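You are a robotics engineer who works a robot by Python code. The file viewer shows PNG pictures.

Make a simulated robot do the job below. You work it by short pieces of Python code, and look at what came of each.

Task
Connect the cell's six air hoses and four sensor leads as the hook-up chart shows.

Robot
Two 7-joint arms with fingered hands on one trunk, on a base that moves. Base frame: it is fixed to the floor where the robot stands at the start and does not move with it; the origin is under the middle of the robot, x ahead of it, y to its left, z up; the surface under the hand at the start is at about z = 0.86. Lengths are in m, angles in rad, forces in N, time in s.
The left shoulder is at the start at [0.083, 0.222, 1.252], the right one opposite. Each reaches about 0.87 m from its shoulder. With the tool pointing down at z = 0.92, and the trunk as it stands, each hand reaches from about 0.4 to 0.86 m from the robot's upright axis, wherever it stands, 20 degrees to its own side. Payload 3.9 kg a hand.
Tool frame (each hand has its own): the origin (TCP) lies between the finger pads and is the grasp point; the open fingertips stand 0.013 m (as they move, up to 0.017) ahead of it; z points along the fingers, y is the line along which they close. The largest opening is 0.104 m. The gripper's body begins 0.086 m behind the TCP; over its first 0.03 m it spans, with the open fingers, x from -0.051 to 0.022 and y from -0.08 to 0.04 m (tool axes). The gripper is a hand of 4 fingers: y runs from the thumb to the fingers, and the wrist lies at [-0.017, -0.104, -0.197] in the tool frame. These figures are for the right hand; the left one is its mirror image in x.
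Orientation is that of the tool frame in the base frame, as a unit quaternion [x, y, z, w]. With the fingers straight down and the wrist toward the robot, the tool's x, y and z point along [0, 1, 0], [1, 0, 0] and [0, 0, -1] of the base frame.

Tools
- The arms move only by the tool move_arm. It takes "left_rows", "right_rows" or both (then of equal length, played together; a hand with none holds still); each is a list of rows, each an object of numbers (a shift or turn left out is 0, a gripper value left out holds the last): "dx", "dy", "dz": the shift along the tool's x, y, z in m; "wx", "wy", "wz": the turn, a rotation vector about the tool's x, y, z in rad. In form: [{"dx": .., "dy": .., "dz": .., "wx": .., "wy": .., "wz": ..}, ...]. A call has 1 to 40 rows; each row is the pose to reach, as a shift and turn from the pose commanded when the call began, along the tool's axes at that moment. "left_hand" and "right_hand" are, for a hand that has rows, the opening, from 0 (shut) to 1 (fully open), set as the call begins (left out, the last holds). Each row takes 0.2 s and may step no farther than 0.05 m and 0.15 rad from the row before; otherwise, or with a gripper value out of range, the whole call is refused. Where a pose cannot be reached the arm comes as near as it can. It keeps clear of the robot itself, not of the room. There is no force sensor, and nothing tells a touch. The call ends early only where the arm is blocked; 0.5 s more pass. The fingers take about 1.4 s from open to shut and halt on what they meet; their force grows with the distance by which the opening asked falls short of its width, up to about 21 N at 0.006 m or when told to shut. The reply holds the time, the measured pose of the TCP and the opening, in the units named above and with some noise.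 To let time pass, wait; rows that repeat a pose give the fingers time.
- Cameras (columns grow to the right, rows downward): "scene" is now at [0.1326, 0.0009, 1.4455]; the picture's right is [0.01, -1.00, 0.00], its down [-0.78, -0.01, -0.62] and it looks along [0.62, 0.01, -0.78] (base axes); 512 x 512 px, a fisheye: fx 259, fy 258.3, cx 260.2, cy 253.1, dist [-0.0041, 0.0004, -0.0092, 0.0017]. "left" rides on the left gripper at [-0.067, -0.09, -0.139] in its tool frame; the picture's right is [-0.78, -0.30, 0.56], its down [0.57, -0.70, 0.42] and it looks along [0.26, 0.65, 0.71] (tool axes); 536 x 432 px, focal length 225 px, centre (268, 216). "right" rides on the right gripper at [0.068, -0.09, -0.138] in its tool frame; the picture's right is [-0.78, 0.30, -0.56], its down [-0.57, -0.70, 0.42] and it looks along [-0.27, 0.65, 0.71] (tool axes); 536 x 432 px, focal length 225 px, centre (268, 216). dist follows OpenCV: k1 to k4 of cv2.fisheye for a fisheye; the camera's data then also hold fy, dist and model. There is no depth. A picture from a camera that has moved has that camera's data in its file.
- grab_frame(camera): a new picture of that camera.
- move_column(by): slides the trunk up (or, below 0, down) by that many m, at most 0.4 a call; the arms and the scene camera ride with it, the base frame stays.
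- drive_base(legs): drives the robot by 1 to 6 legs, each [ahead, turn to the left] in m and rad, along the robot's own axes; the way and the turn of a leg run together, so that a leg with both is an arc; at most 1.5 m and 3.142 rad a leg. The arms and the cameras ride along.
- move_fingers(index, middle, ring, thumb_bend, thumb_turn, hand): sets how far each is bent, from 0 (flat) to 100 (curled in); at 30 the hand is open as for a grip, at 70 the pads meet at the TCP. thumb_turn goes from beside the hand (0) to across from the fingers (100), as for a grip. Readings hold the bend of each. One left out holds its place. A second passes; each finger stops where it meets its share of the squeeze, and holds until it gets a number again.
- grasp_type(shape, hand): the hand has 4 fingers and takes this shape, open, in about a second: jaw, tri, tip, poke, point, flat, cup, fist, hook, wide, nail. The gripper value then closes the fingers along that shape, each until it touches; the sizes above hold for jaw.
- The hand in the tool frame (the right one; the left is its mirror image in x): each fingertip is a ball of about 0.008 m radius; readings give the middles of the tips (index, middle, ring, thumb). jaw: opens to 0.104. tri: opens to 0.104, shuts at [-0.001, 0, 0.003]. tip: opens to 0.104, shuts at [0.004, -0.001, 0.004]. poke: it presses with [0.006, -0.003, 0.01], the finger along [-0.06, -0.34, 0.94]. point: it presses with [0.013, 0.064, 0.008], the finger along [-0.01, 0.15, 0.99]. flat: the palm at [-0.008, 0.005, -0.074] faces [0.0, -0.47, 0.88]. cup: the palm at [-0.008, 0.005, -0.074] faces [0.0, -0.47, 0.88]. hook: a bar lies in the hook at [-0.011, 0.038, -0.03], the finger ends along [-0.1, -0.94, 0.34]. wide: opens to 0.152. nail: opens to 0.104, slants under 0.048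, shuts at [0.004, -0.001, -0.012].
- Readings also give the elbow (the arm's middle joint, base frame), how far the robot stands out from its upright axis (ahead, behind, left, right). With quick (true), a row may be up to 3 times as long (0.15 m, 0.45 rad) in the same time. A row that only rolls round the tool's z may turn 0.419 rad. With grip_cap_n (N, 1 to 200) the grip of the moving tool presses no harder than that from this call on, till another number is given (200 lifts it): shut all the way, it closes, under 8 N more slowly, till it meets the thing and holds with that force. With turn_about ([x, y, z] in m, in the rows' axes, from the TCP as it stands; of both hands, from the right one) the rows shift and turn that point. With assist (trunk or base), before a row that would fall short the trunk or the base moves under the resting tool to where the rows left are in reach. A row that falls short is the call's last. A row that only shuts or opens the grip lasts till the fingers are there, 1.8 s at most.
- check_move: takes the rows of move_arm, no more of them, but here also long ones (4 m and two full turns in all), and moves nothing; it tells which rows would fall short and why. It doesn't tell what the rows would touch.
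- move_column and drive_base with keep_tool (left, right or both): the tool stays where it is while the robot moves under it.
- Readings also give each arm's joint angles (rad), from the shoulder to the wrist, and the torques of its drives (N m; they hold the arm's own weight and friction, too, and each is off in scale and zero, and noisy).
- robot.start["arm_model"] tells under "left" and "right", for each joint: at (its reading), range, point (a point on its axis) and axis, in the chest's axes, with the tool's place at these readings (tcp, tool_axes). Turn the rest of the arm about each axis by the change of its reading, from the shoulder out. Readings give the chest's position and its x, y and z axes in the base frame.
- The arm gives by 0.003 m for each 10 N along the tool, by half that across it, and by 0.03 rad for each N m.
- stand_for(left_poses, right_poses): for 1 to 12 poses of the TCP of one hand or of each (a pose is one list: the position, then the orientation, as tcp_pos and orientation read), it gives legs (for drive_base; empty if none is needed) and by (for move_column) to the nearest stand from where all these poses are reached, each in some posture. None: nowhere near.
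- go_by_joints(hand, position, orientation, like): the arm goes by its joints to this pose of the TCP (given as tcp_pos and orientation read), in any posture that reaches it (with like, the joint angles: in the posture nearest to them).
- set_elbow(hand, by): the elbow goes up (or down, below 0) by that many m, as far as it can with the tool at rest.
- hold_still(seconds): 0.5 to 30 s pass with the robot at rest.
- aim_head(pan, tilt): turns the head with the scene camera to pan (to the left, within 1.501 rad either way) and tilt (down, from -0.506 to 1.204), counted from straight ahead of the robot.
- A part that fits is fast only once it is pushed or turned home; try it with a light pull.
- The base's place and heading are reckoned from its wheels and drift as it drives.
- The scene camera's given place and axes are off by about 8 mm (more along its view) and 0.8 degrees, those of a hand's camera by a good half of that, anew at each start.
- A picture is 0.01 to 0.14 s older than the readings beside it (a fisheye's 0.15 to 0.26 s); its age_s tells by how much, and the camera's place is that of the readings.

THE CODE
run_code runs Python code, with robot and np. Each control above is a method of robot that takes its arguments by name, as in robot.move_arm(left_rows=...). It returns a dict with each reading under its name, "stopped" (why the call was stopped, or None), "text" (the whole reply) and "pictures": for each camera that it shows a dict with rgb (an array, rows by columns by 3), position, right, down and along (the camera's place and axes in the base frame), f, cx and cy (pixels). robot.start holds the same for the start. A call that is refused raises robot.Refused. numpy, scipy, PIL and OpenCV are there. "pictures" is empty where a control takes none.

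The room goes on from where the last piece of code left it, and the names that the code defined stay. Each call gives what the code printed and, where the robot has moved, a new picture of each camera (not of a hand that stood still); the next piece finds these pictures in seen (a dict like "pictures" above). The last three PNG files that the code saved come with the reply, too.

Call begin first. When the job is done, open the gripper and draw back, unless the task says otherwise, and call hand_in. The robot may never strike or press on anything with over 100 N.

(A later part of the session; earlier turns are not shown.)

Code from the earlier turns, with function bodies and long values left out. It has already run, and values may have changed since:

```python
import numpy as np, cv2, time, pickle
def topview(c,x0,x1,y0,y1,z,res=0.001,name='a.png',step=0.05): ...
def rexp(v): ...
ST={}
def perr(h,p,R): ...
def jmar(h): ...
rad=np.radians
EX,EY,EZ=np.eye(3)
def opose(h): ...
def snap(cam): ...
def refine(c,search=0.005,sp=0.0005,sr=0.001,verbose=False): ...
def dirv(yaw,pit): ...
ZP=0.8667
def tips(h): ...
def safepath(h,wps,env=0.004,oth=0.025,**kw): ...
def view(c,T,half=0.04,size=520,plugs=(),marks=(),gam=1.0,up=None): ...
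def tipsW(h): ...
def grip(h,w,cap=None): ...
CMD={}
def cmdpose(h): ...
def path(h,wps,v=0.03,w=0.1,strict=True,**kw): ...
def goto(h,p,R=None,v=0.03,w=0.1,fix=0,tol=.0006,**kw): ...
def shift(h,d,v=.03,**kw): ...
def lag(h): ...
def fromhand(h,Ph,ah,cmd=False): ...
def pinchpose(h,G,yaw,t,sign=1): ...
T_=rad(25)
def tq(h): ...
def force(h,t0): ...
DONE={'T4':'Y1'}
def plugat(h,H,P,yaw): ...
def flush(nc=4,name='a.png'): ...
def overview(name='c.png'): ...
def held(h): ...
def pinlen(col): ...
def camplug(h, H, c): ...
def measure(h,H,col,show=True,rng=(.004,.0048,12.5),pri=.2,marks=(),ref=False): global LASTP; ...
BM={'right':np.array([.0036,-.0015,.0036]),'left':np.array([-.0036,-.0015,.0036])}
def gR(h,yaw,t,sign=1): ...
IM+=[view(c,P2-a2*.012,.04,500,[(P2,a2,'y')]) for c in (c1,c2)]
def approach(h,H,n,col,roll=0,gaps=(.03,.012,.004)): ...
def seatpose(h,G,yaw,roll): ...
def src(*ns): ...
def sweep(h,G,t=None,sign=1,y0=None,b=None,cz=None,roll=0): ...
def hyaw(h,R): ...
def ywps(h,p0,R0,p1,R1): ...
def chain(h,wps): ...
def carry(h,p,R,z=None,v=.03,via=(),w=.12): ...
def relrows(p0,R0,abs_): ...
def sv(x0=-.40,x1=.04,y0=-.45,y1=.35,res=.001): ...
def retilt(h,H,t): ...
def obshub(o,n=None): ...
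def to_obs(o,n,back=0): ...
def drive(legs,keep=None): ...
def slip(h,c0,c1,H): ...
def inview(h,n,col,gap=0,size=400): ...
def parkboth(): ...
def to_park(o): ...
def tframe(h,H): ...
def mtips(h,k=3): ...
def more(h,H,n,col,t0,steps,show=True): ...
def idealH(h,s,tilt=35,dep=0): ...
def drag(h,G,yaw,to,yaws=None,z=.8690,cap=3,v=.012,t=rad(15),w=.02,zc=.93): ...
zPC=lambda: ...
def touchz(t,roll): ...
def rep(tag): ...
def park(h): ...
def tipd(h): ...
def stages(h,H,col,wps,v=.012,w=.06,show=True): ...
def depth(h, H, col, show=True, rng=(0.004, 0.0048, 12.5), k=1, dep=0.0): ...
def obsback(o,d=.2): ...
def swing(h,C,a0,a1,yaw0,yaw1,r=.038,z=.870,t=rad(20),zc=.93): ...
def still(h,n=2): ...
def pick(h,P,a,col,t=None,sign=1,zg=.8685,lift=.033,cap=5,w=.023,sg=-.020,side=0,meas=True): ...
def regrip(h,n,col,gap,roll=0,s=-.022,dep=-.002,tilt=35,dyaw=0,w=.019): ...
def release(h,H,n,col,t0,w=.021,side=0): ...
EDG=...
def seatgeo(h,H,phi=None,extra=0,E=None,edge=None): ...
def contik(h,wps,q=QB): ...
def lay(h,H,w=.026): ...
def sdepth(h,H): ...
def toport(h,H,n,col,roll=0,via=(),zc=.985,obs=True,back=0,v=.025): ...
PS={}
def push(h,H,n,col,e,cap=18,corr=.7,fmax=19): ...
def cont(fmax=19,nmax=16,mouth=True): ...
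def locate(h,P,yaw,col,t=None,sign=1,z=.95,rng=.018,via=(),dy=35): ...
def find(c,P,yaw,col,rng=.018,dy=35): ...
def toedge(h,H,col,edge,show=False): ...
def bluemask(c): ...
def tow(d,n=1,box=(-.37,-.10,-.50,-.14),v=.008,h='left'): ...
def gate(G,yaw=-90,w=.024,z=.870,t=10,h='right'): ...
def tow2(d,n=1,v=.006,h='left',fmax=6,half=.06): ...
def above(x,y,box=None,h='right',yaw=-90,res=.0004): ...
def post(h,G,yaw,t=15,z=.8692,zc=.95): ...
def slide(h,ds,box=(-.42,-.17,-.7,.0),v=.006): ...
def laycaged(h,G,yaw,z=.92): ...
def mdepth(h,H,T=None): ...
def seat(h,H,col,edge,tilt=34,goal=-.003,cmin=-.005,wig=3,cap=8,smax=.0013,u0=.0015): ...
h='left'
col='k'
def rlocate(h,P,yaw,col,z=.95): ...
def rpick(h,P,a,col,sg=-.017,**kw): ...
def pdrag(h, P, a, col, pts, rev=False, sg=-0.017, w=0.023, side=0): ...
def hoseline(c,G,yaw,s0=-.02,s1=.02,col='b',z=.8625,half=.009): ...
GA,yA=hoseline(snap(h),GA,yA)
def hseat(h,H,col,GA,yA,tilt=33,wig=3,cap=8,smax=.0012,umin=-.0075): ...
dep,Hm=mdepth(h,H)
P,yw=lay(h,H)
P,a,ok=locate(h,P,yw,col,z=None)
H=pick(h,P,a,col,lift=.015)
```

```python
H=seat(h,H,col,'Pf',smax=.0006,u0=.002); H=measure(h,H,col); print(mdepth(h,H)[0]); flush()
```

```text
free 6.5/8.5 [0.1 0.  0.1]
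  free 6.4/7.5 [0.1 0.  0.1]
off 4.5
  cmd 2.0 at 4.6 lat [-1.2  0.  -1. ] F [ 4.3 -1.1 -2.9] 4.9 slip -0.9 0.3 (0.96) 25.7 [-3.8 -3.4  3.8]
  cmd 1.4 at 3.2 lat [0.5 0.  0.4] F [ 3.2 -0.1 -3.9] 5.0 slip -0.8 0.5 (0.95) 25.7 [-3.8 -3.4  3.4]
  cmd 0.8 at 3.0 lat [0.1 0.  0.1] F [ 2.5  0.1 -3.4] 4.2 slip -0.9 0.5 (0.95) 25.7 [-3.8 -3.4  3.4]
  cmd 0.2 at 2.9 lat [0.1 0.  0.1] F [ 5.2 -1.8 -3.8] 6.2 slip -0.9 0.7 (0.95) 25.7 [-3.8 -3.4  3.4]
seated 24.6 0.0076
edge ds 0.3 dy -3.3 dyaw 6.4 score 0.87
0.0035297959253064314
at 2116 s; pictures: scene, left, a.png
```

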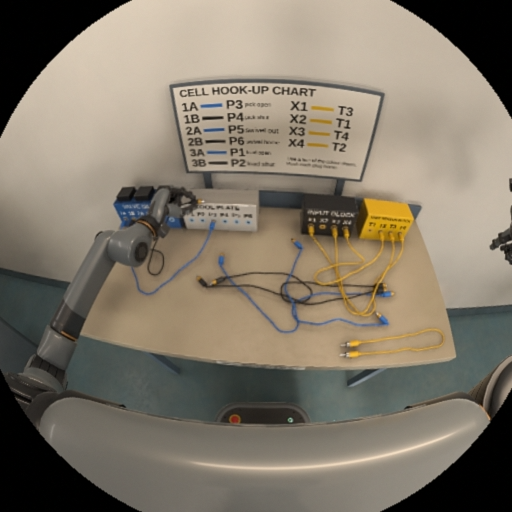

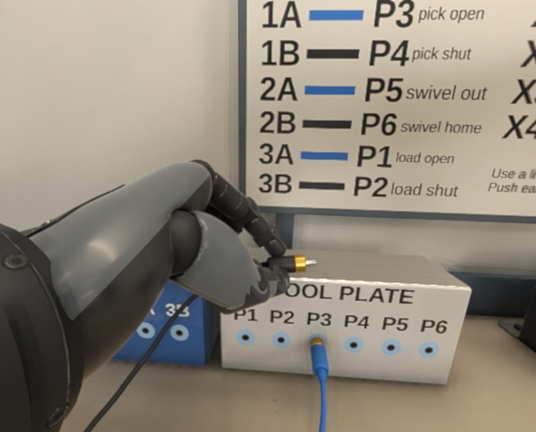

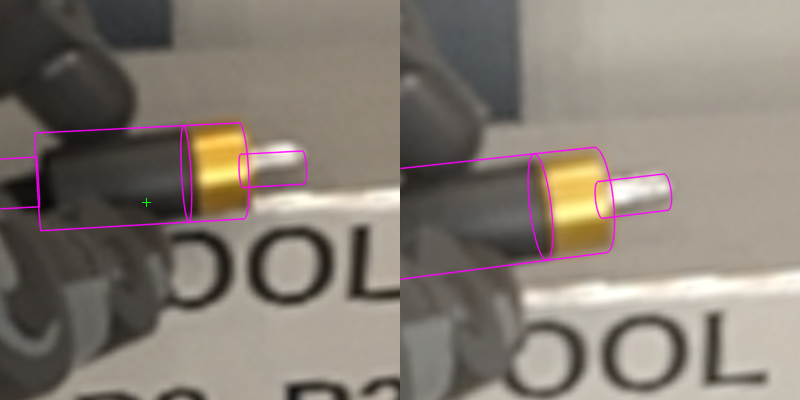

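```python
import io,contextlib
def quiet(f,*a,**k):
    with contextlib.redirect_stdout(io.StringIO()): return f(*a,**k)
def seat(h,H,col,edge,tilt=34,goal=-.003,cmin=-.005,wig=3,cap=8,smax=.0013,u0=.0012,dgoal=.001):
    if tilt: H=retilt(h,H,rad(tilt))
    p,R,d,off,H2=seatgeo(h,H,edge=edge); n=R@tframe(h,H)[0]; E=np.array(EDG[edge][0]); ax=dirv(rad(EDG[edge][1]),0)
    safepath(h,[(p+d*.022,R)]); assert held(h)
    c=refine(snap(h)); Pc=camplug(h,H,c)[0]; p=p-np.clip(Pc-fromhand(h,*H)[0],-.002,.002)
    def wg(u,bias):
        pc=p+bias+d*u; C=pc+R@BM[h]; W=[rexp(n*rad(w)) for w in (wig,-wig,0)]
        path(h,[(pc,R)]+[(C+Qw@(pc-C),Qw@R) for Qw in W],v=.001,w=.06)
        e=perr(h,p,R)[0]; return -e@d,e-d*(e@d)-ax*(e@ax)
    u=max(off,.002)+.004; goto(h,p+d*u,R,v=.006); bias=np.zeros(3)
    for k in range(2):
        rem,lat=wg(u,bias); bias=bias+.5*lat-.3*d*(rem-u); print('  free %.1f/%.1f'%(rem*1000,u*1000),(lat*1000).round(1)); u-=.001
    t0=tq(h); c0=snap(h); u=min(u-.001,u0); goto(h,p+bias+d*u,R,v=.0015); grip(h,0,cap=2); print('off %.1f'%(off*1000)); s0=None
    while True:
        rem,lat=wg(u,bias); c=snap(h); s=slip(h,c0,c,H); F=force(h,t0); Fd=max(-F@d,0); sl=s[1]*(1 if h=='left' else -1); s0=min(sl,.0003) if s0 is None else s0
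        Hm=quiet(measure,h,H2,col,show=False); dep,Hm=mdepth(h,Hm,np.mean(tips(h),0))
        print('  cmd %.1f at %.1f'%(u*1000,rem*1000),'lat',(lat*1000).round(1),'F %.1f'%Fd,'slip %.1f %.1f (%.2f)'%(s[0]*1000,s[1]*1000,s[2]),tipd(h),'depth %.1f'%(dep*1000))
        if rem<goal or sl-s0>smax or (dep<dgoal and rem<.002) or abs(s[1])>.003 or u<=cmin+1e-5 or np.linalg.norm(F)>15: break
        u=max(u-.0006,cmin); bias=bias+.2*lat
    shift(h,d*max(rem-u-.0005,0),v=.002); grip(h,0,cap=cap); shift(h,d*.02,v=.006)
    Hm=measure(h,H2,col); dep,Hm=mdepth(h,Hm); print('seated',tipd(h),ST[h+'_gripper_width'],'depth %.1f'%(dep*1000))
    return Hm,dep
H=mdepth(h,H)[1]
H,dep=seat(h,H,col,'Pf',u0=.0004); flush()
```

```text
free 6.7/7.5 [0.1 0.  0.1]
  free 4.2/6.5 [-1.1  0.  -0.9]
off 3.5
  cmd 0.4 at 1.8 lat [-0.6  0.  -0.4] F 2.6 slip -0.7 1.3 (1.00) 26.0 depth 7.4
  cmd -0.2 at 1.9 lat [0.8 0.  0.6] F 3.5 slip -0.9 1.5 (1.00) 27.7 depth 1.2
  cmd -0.8 at 0.1 lat [0.7 0.  0.5] F 1.9 slip -1.6 2.2 (1.00) 27.7 depth 3.1
edge ds 2.6 dy -1.3 dyaw 7.7 score 0.86
seated 27.3 0.0064 depth 3.7
at 2130 s; pictures: scene, left, a.png
```

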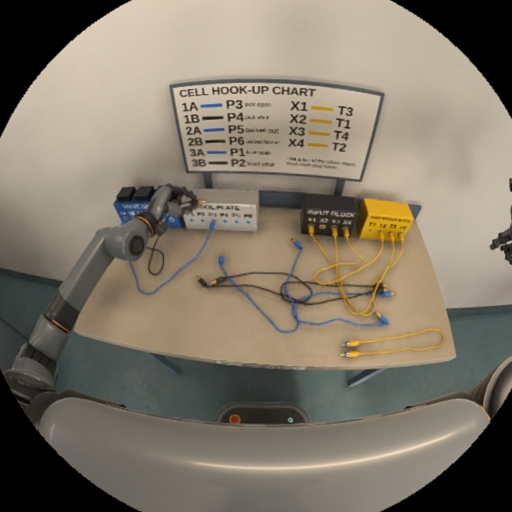

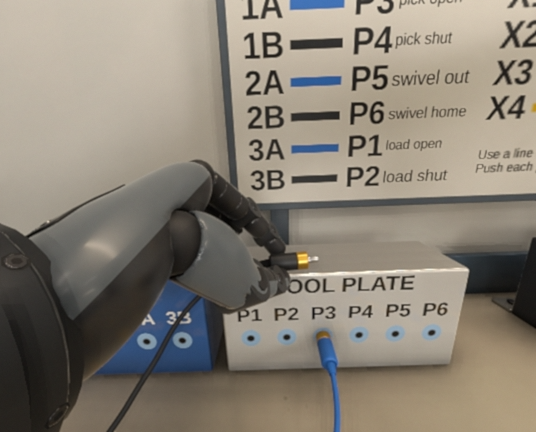

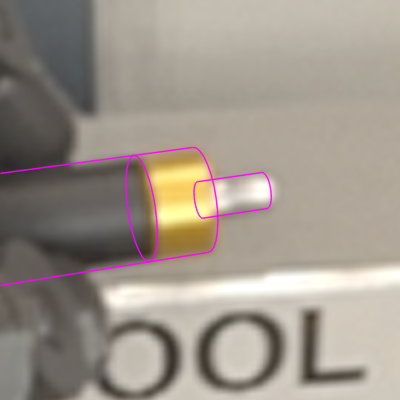

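```python
n='P4'; roll=rad(-10)
H=(H[0]-tframe(h,H)[1]*.001,H[1])
H=toport(h,H,n,col,roll=roll,via=[([-.13,.02,.98],gR(h,rad(-60),T_))],zc=.96); print(tipd(h)); flush()
```

```text
posture differs [-0.01  1.65 -0.54  1.9   0.61  1.19  0.26] [1.025, 1.805, -1.719, 1.962, 0.782, 1.321, 0.093]
ref 5 None [-0.1  0.2 -0.1  0.   0.1 -0. ] | edge ds 1.5 dy -0.3 dyaw -5.6 score 0.85
stereo dz 4.6 dpitch 9.0  scores 0.65 0.70
   tip-port mm [-44.6  -1.    6.2] angles [-9.4  8.7] lag [-4.6 -5.   0.7]
ref 2 None [ 0.3 -0.2 -0.5 -0.3 -0.  -0.5] | edge ds -0.4 dy 0.1 dyaw -0.1 score 0.83
stereo dz 0.4 dpitch -0.2  scores 0.63 0.63
   tip-port mm [-37.5   6.   -0.5] angles [ 2.2 -0.2] lag [-3.8 -5.6  0.7]
DEPTH 0.7 side 0.8 s -23.1 tilt 28 tips 26.2
26.2
at 2147 s; pictures: scene, right, left, a.png
```

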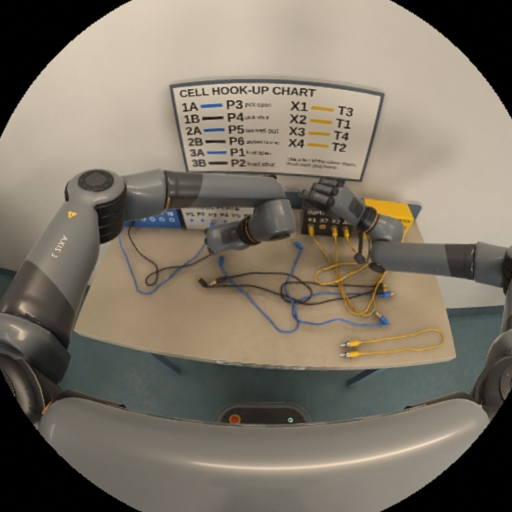

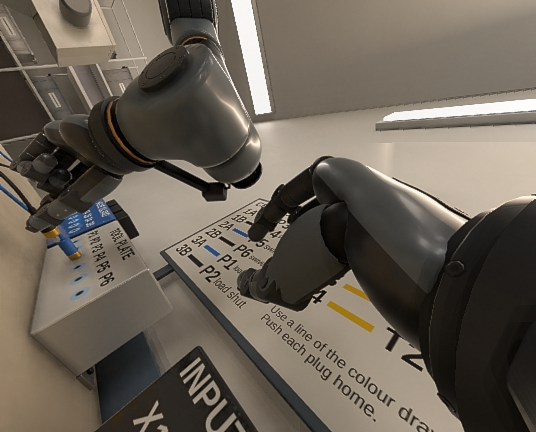

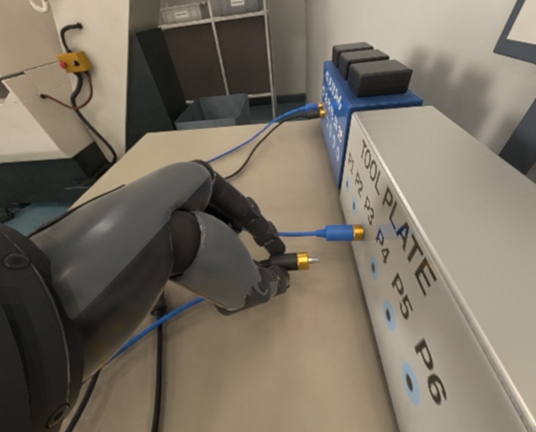

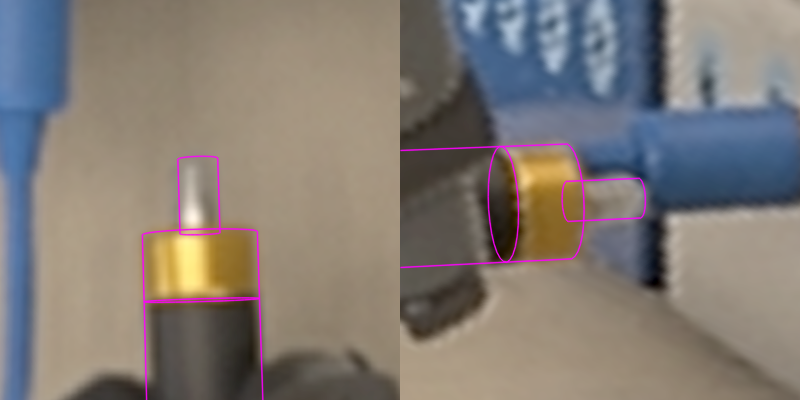

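```python
print(jmar(h),ST[h+'_joint angles'],lag(h),perr(h,*cmdpose(h)))
print([l for l in ST['text'].split('\n') if 'reach' in l or 'short' in l or 'stopped' in l])
t0=tq(h)
for d in ([0,-.004,0],[-.004,0,0],[0,.004,0]):
    shift(h,d,v=.004); print(d,lag(h),force(h,t0))
```

```text
[1.5  0.87 0.88 1.23 0.78 0.18 2.99] [1.464, 0.473, -1.682, 1.262, -2.079, 1.827, 0.007] [-4.  -5.8  0.6] (array([-0.004 , -0.0058,  0.0006]), array([-0.0024,  0.0019, -0.0356]))
[]
[0, -0.004, 0] [-5.5 -5.7  1. ] [-0.5  0.3 -0.5]
[-0.004, 0, 0] [-5.2 -5.4  1.8] [-0.2  0.1 -1.4]
[0, 0.004, 0] [-3.6 -5.2  0.3] [-0.4  0.8 -1.3]
at 2149 s; pictures: scene, left
```

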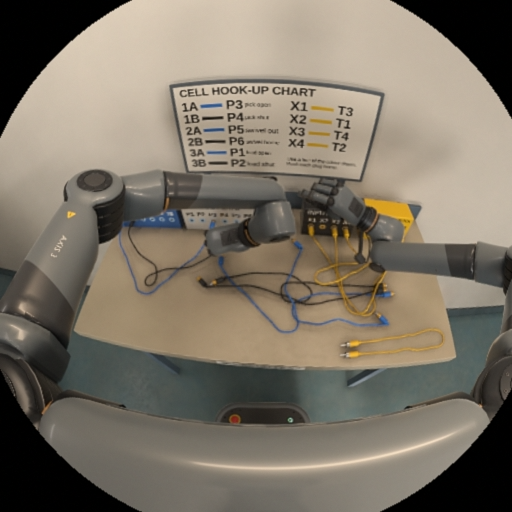

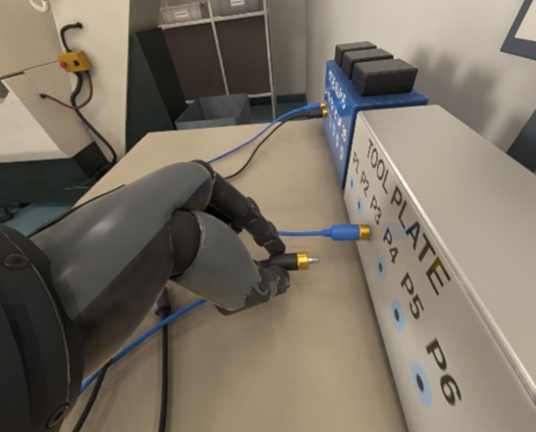

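```python
def resync(h,tol=2.8):
    if np.linalg.norm(lag(h))>tol or np.linalg.norm(perr(h,*cmdpose(h))[1])>.022:
        print('resync',lag(h)); CMD[h]=opose(h)
resync(h)
grip(h,0,cap=11); print(tipd(h))
H,e=approach(h,H,n,col,roll=roll); print(tipd(h)); sdepth(h,H); flush()
```

```text
resync [-3.6 -5.2  0.3]
25.8
ref 2 None [ 0.   0.8  0.   0.5 -0.  -0.1] | edge ds 0.0 dy 0.0 dyaw -1.0 score 0.82
stereo dz 0.0 dpitch -0.3  scores 0.62 0.72
   tip-port mm [-29.3   1.1  -0.5] angles [ 1.6 -0.6] lag [-0.1 -0.2  1. ]
ref 2 0.78 [-0.8 -0.1  0.2 -0.1  0.2  0.6] | edge ds -0.0 dy 0.4 dyaw -1.8 score 0.78
stereo dz -0.5 dpitch -0.8  scores 0.57 0.72
   tip-port mm [-12.5   2.1   0.4] angles [ 1.7 -0.9] lag [-1.2 -1.7 -0.3]
ref 2 0.68 [-0.8  0.2  0.6  0.2  0.1  0.8] | edge ds -0.0 dy 0.5 dyaw -2.0 score 0.79
stereo dz -0.1 dpitch -0.3  scores 0.58 0.57
   tip-port mm [-3.5  0.  -0.1] angles [ 0.2 -0.8] lag [-1.  -2.   0.5]
25.8
DEPTH 0.6 side 0.4 s -22.9 tilt 29 tips 25.8
at 2153 s; pictures: scene, left, a.png
```

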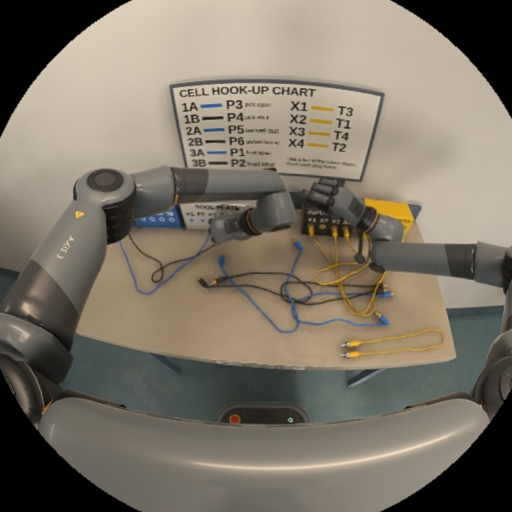

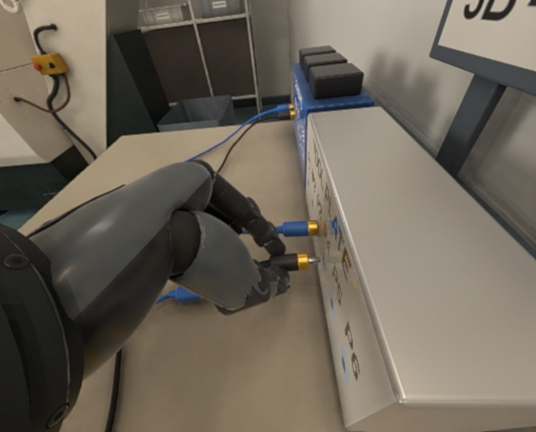

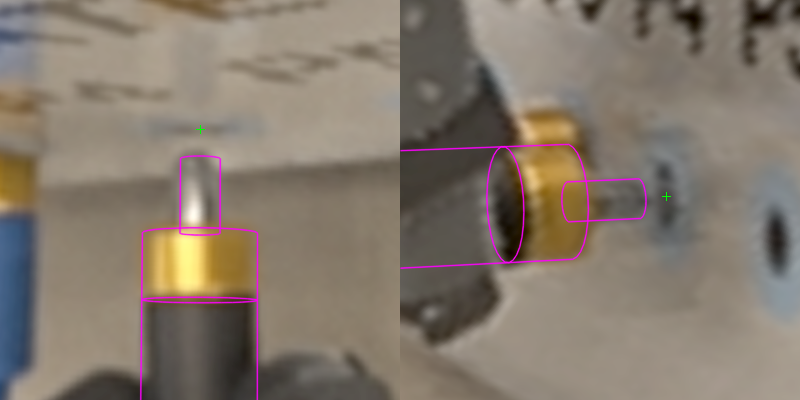

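```python
def cont(fmax=19,nmax=16,mouth=True):
    h,H,n,col,e=[PS[k] for k in ('h','H','n','col','e')]; L=pinlen(col); nh=0; sd=1 if h=='right' else -1; gm=L-(.0025 if col=='y' else .0006); home=False
    for i in range(nmax):
        g=PS['g']; step=.003 if g>.0075 else .0023; dy=0
        if g<L-.001 and g>.0025:
            dy=float(np.clip(-.7*PS['off']+(sd*.0005 if PS.get('F',0)>3 else 0),-.0014,.0014))
            tot=float(np.clip((PS['dy']+dy)*sd,-.001,.0065))*sd; dy=tot-PS['dy']; PS['dy']=tot
        shift(h,[step,dy,0],v=.002)
        if PS['cap'] and g-step<L-.0015: grip(h,0,cap=PS['cap']); PS['cap']=None
        c=snap(h); s=slip(h,PS['c0'],c,H); D=fromhand(h,*H)[0]-PS['P0']; PS['g']=L-e[0]-(D[0]-s[0]); F=force(h,PS['t0']); PS['F']=F[0]; PS['off']=PS['nw']@(D+e)+s[1]
        print(' gap %.1f side %.1f dy %.1f slip %.1f (%.2f)'%(PS['g']*1000,PS['off']*1000,PS['dy']*1000,s[0]*1000,s[2]),'lag',lag(h),'F',F,tipd(h))
        if s[2]<.5 or abs(s[1])>.0038: print('plug moved'); break
        if mouth and PS['g']>gm and F[0]>6: print('blocked at the mouth'); break
        if PS['g']<.0026 and g-PS['g']<.0009: nh+=1
        if nh>=2 or (nh and F[0]>15): home=True; break
        if F[0]>fmax or s[0]>.008: break
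    inview(h,n,col)
    return home,PS['t0']
PS['F']=0
home,t0=push(h,H,n,col,e,cap=17,fmax=9); print(home); flush()
```

```text
gap 9.1 side -1.0 dy 0.0 slip 0.5 (0.99) lag [ 0.3 -0.8  0.6] F [2.1 0.1 0.5] 25.8
 gap 8.4 side 0.3 dy 0.0 slip 1.7 (0.99) lag [ 1.4 -1.8 -0.3] F [ 2.4 -0.8 -0.3] 23.4
 gap 6.7 side 0.2 dy 0.0 slip 2.1 (0.99) lag [ 2.3 -1.8 -0.3] F [ 5.5 -1.3 -0.4] 23.4
 gap 6.3 side -0.5 dy -0.7 slip 2.2 (0.99) lag [ 4.1 -1.3 -0.7] F [ 8.2 -2.1 -0.8] 23.9
 gap 5.5 side 0.7 dy -0.8 slip 2.4 (0.99) lag [ 5.4 -1.9 -1.5] F [10.1 -1.7 -1. ] 25.3
no refs 0.46
False
at 2159 s; pictures: scene, left, a.png
```

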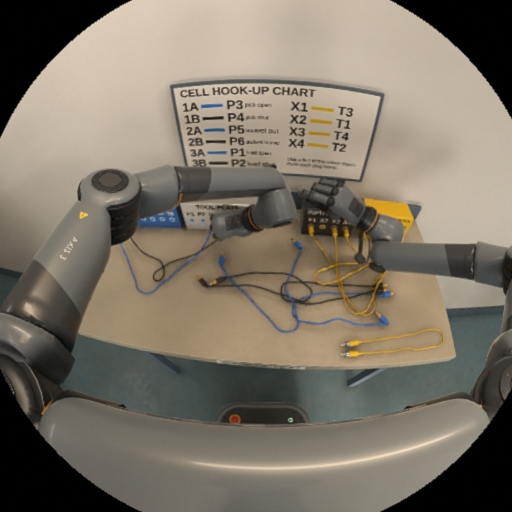

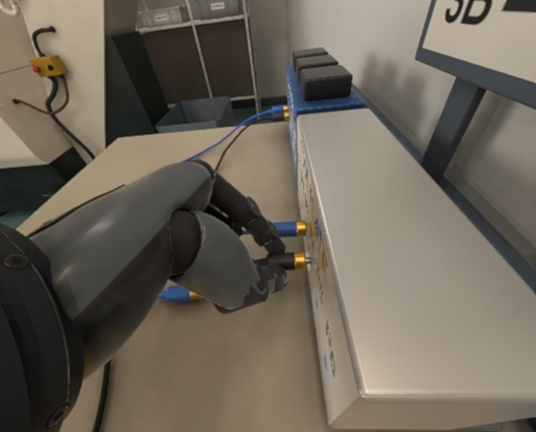

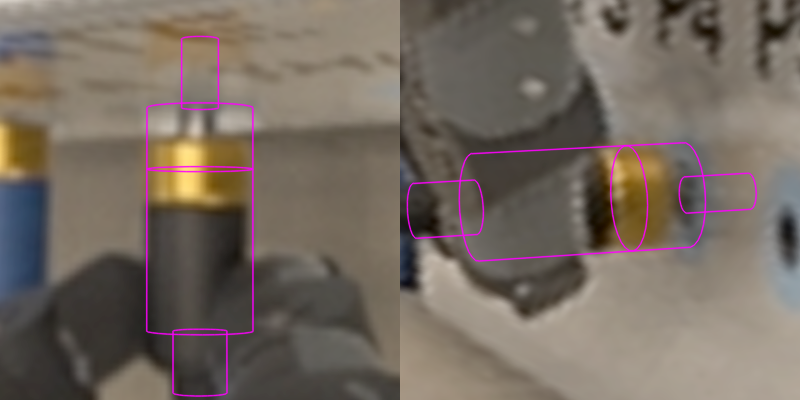

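```python
home,t0=cont(19); print(home)
if home: release(h,H,n,col,t0,w=.019)
flush()
```

```text
gap 2.1 side -0.4 dy -1.8 slip 2.3 (0.99) lag [ 4.4 -1.3 -1. ] F [ 9.4 -1.2 -1. ] 23.7
 gap 1.5 side 0.1 dy -1.8 slip 2.5 (0.99) lag [ 5.9 -1.7 -0.7] F [12.9 -1.6 -1.9] 23.7
 gap 1.2 side -0.7 dy -1.8 slip 3.1 (0.98) lag [ 7.2 -0.9 -0.6] F [17.1 -2.2 -1.1] 24.6
no refs 0.28
True
pull F [-6.7 -0.  -0.2] from [ 1.6 -2.2 -0.2] moved -3.4
at 2168 s; pictures: scene, left, a.png
```

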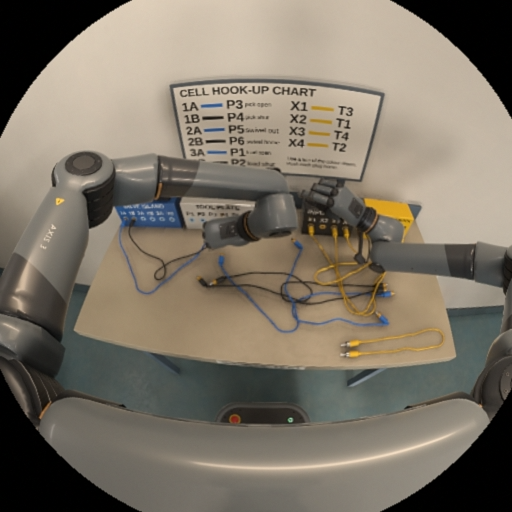

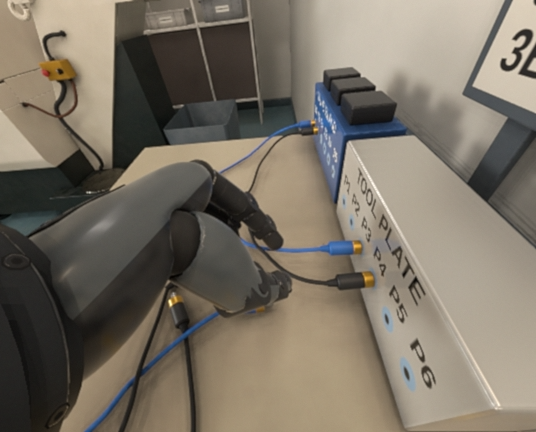

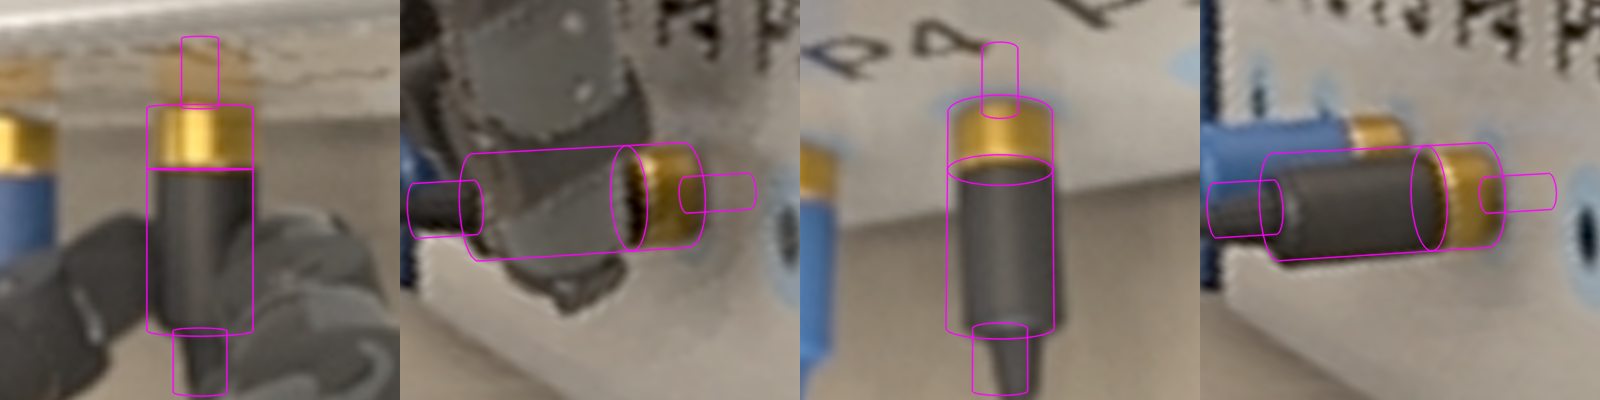

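```python
DONE['P4']='K1b'
shift(h,[0,0,.04],v=.02); carry(h,*park(h),z=1.0,v=.05); to_park('right'); overview()
carry('right',*pinchpose('right',[-.33,-.16,.99],rad(-10),rad(20)),z=1.0,v=.05); still('right'); c1=snap('right')
IM.append(np.array(topview(c1,-.34,-.01,-.56,-.08,.864,.0004,None))); flush()
```

```text
at 2186 s; pictures: scene, right, left, c.png, a.png
```

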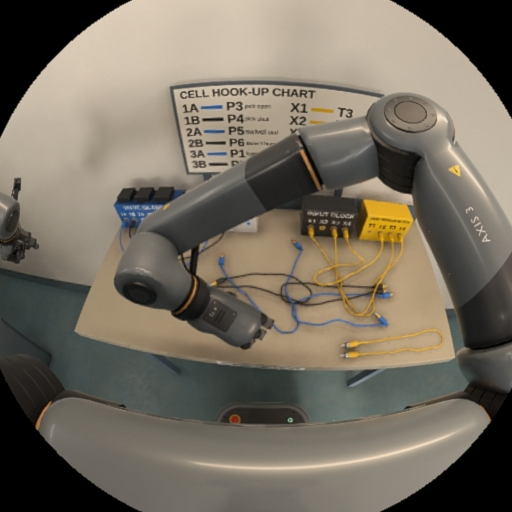

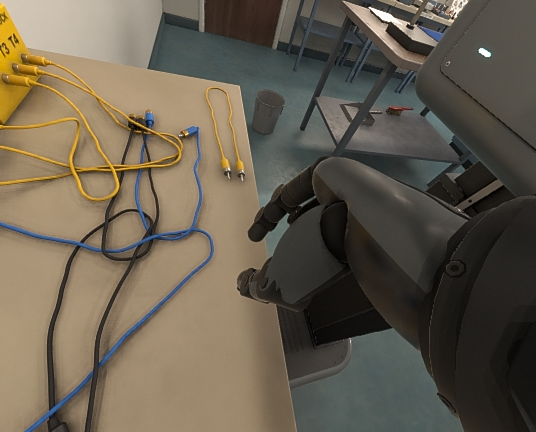

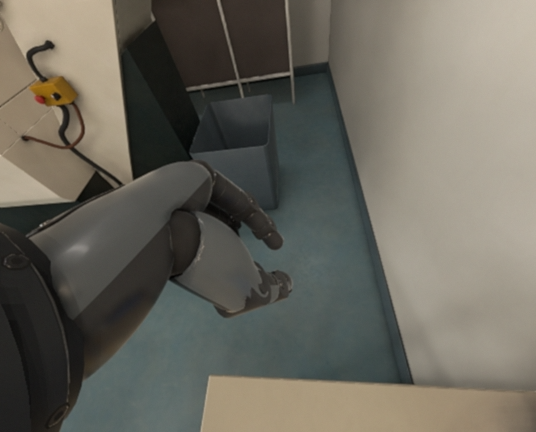

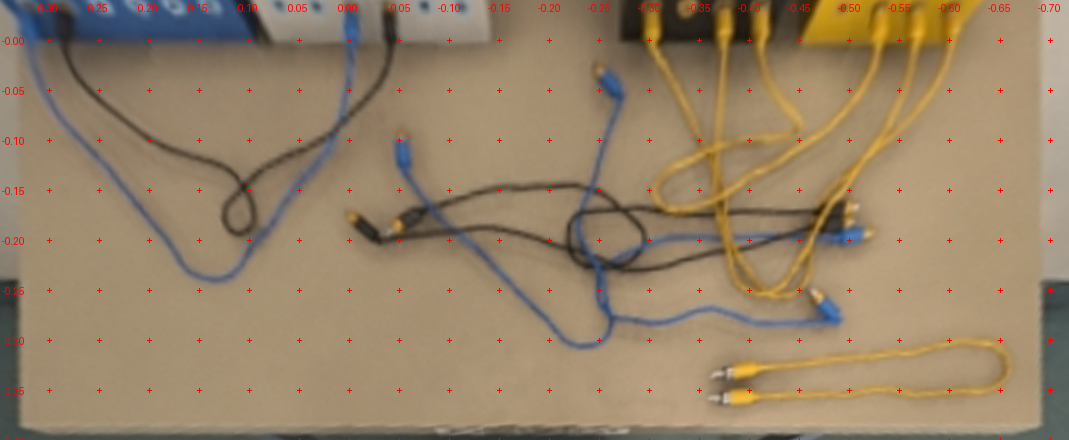

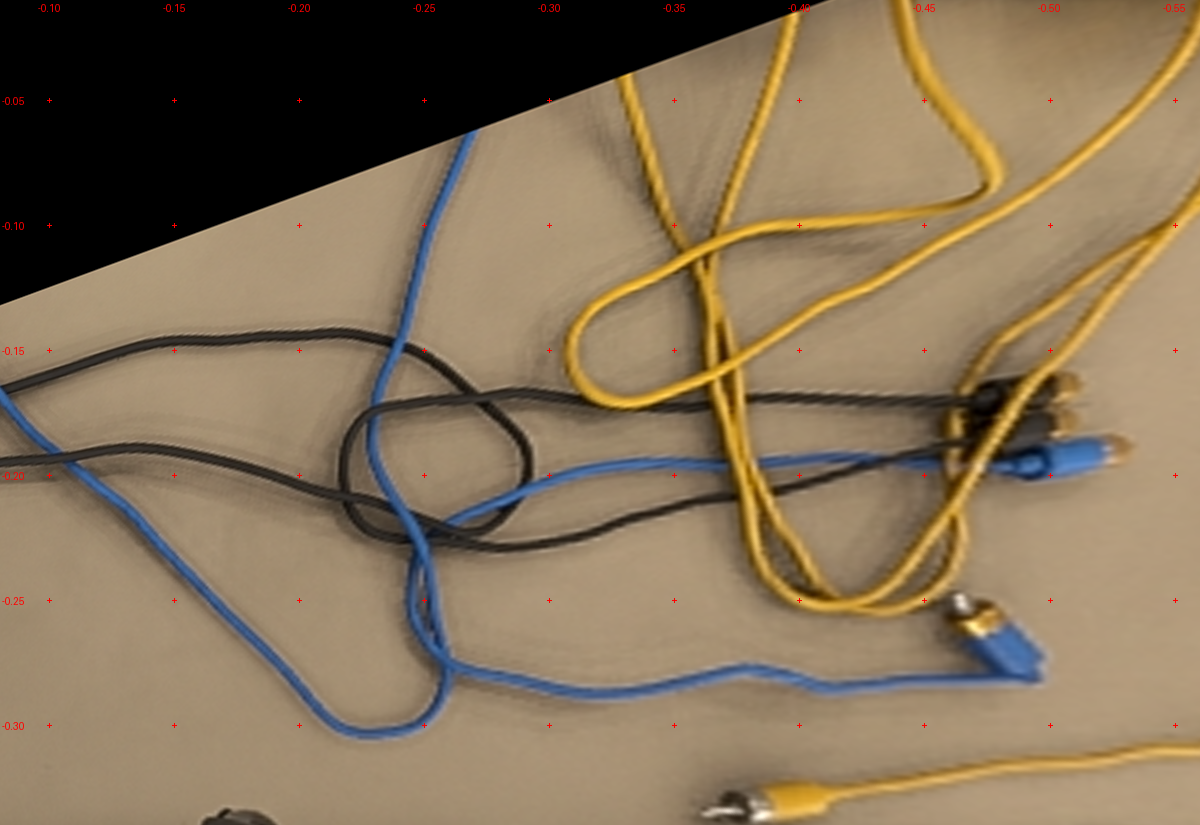

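```python
carry('right',*park('right'),z=1.0,v=.05)
h='left'; col='k'
P,a,ok=locate(h,[-.173,-.002],rad(48),col,z=.97); print(ok)
c=snap(h); IM.append(np.array(topview(c,-.25,-.06,-.13,.06,.866,.0004,None,step=.02))); flush()
```

```text
edge ds 0.7 dy 1.0 dyaw -3.2 score 0.75
located [-0.1774 -0.0019] yaw 51.2 coarse 0.244 fit 0.300 moved 0.2 mm
True
at 2195 s; pictures: scene, right, left, a.png
```

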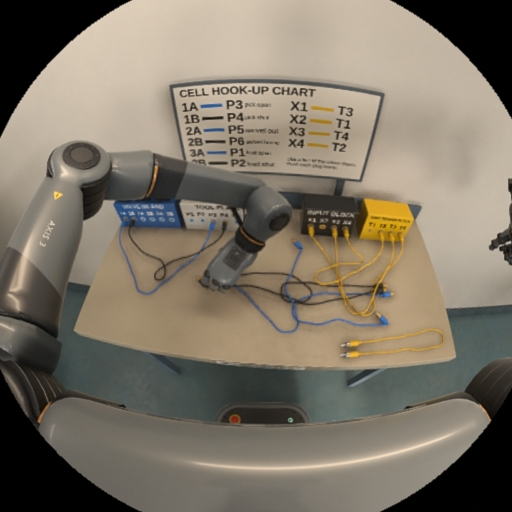

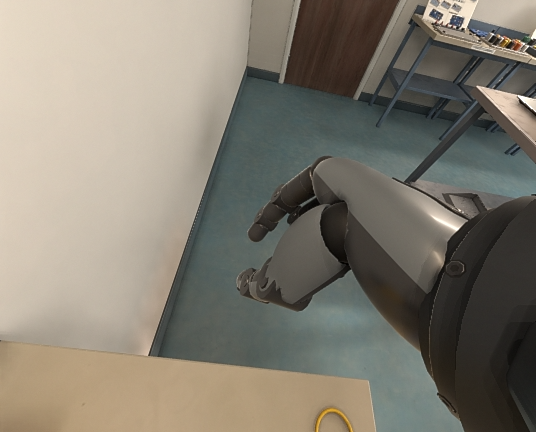

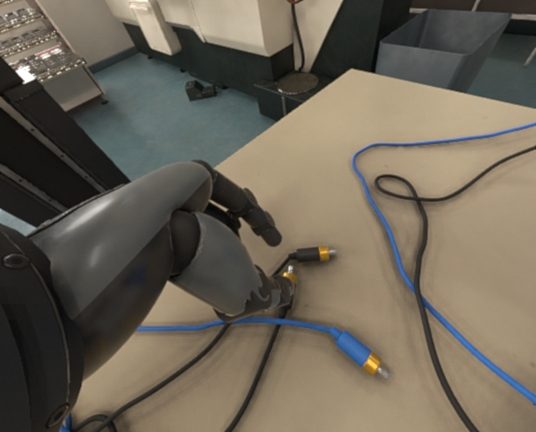

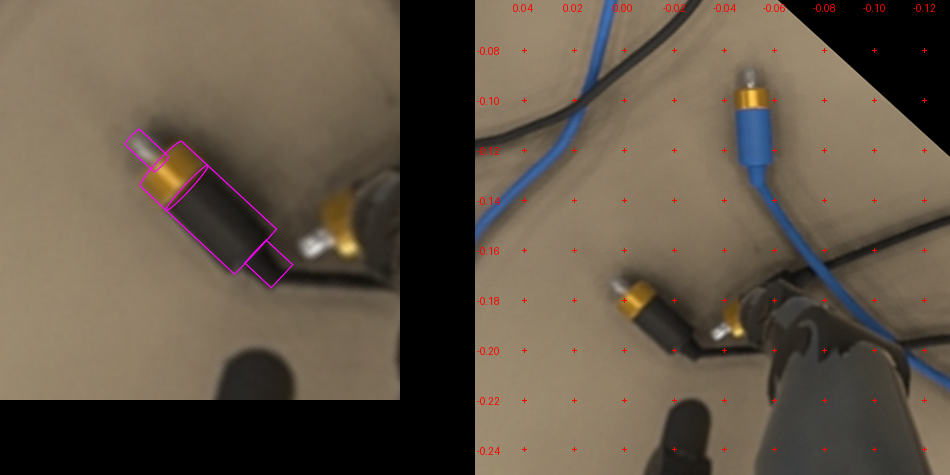

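```python
H=pick(h,P,a,col,lift=.015,sg=-.017)
if held(h):
    stages(h,H,col,[plugat(h,H,[-.15,-.015,.897],rad(45)),plugat(h,H,[-.08,-.06,.897],rad(35)),plugat(h,H,[-.04,-.13,.893],rad(20)),plugat(h,H,[-.025,-.175,.88],rad(10))],show=False)
    P,yw=lay(h,H); shift(h,[-.03,0,.03],v=.02)
flush()
```

```text
down [ 0.3  0.8 -1.1] [-0.2  0.4 -1.9] closed 0.0072 24.9 -3.4 | 0.0069 24.9 -3.3 | 0.0064 24.8 -1.4 | 0.0057 24.8 0.8 | 0.0057 24.8 0.2 | up 0.0057 24.8
edge ds 0.1 dy 0.6 dyaw -5.8 score 0.64
off by height 4.8
 at [-0.165 -0.031  0.903] tips 24.8 0.0057 [0.04 0.01 0.99]
 at [-0.097 -0.073  0.903] tips 24.8 0.0056 [0.12 0.12 0.98]
 at [-0.06  -0.138  0.899] tips 24.8 0.0056 [0.03 0.17 0.95]
 at [-0.046 -0.179  0.886] tips 24.8 0.0056 [0.08 0.1  0.92]
at 2216 s; pictures: scene, left, a.png
```

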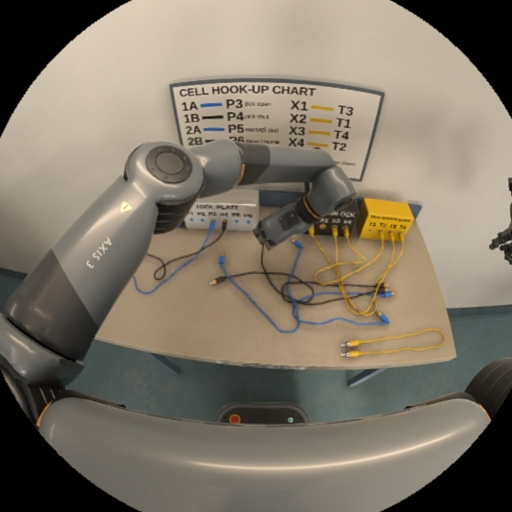

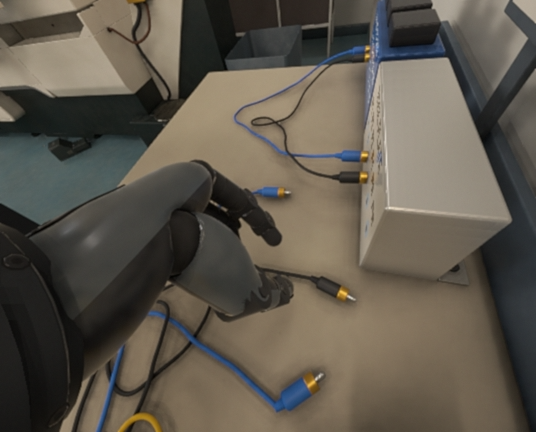

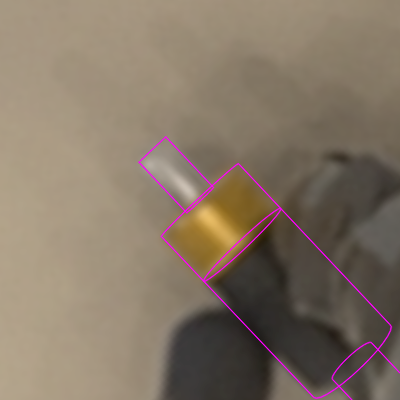

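```python
col='b'
P,a,ok=locate(h,[-.096,-.05],rad(0),col,z=None); print(ok)
if ok:
    H=pick(h,P,a,col,lift=.015)
    if held(h) and tipd(h)>23:
        stages(h,H,col,[plugat(h,H,[-.085,-.10,.91],rad(0))],show=False)
        toedge(h,H,col,'Xl',show=True)
flush()
```

```text
located [-0.0966 -0.0513] yaw 4.5 coarse 0.076 fit 0.100 moved 1.8 mm
True
down [-0.2  0.6 -1.8] [-0.4  0.3 -2.9] closed 0.0052 24.2 -4.2 | 0.0047 23.4 -3.9 | 0.0047 23.4 -1.7 | 0.0061 25.0 1.2 | 0.0067 25.2 0.9 | up 0.0067 25.2
edge ds -2.4 dy -1.9 dyaw -1.4 score 0.68
off by height 4.8
 at [-0.108 -0.099  0.917] tips 25.2 0.0067 [0.02 0.06 0.99]
 at [-0.108 -0.209  0.955] tips 25.2 0.0068 [0.   0.13 1.  ]
 at [-0.049 -0.246  0.993] tips 25.2 0.0068 [ 0.31 -1.64  0.92]
 at [ 0.011 -0.25   0.988] tips 25.2 0.0068 [ 0.42 -1.67  0.93]
no ports
at 2239 s; pictures: scene, left, a.png
```

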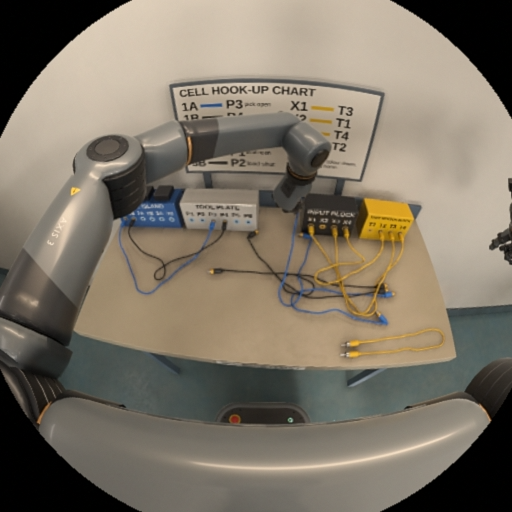

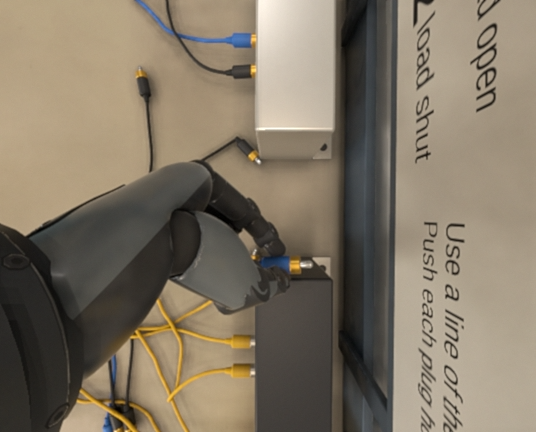

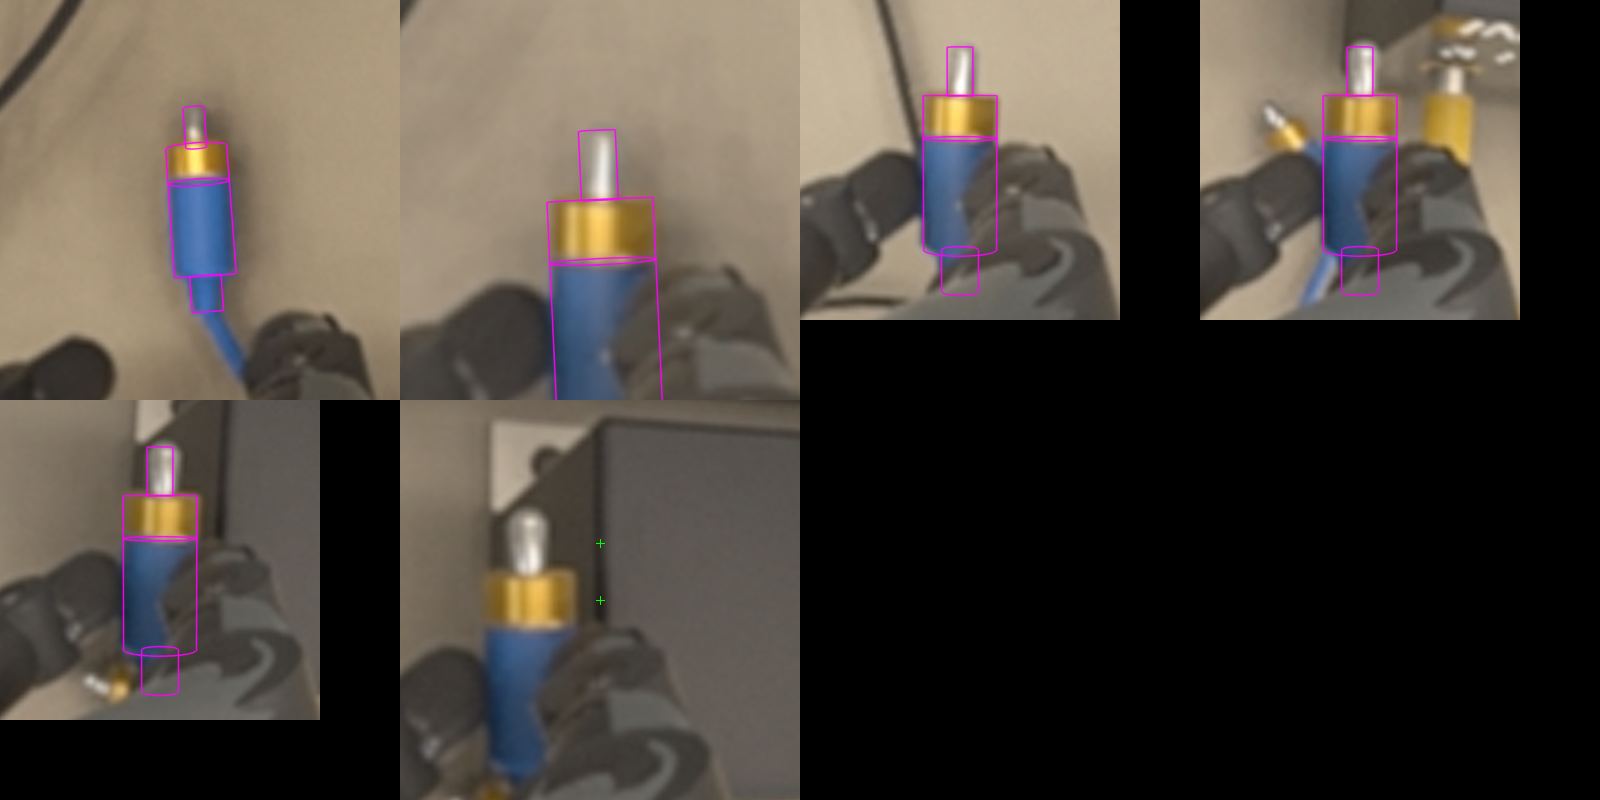

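```python
H,dep=seat(h,H,col,'Xl',u0=.002,smax=.0009,dgoal=-1); flush()
```

```text
free 9.0/8.9 [-0.  -0.3  0.3]
  free 7.9/7.9 [-0.  -2.2  1.7]
off 4.9
  cmd 2.0 at 5.5 lat [-0.  -1.4  1.1] F 3.9 slip -0.9 -0.2 (0.94) 24.5 depth 4.6
  cmd 1.4 at 5.2 lat [-0.  -1.3  1. ] F 5.6 slip -0.7 0.1 (0.94) 24.6 depth 4.2
  cmd 0.8 at 4.1 lat [-0.  -1.1  0.9] F 7.2 slip -0.7 0.3 (0.94) 23.5 depth 6.4
  cmd 0.2 at 3.8 lat [-0.  -1.   0.8] F 8.6 slip -0.9 0.7 (0.94) 24.2 depth 7.2
  cmd -0.4 at 3.6 lat [-0.  -0.2  0.2] F 9.8 slip -0.8 0.9 (0.94) 25.0 depth 5.5
edge ds -0.3 dy -1.3 dyaw -3.3 score 0.86
seated 24.9 0.0037 depth 6.8
at 2256 s; pictures: scene, left, a.png
```

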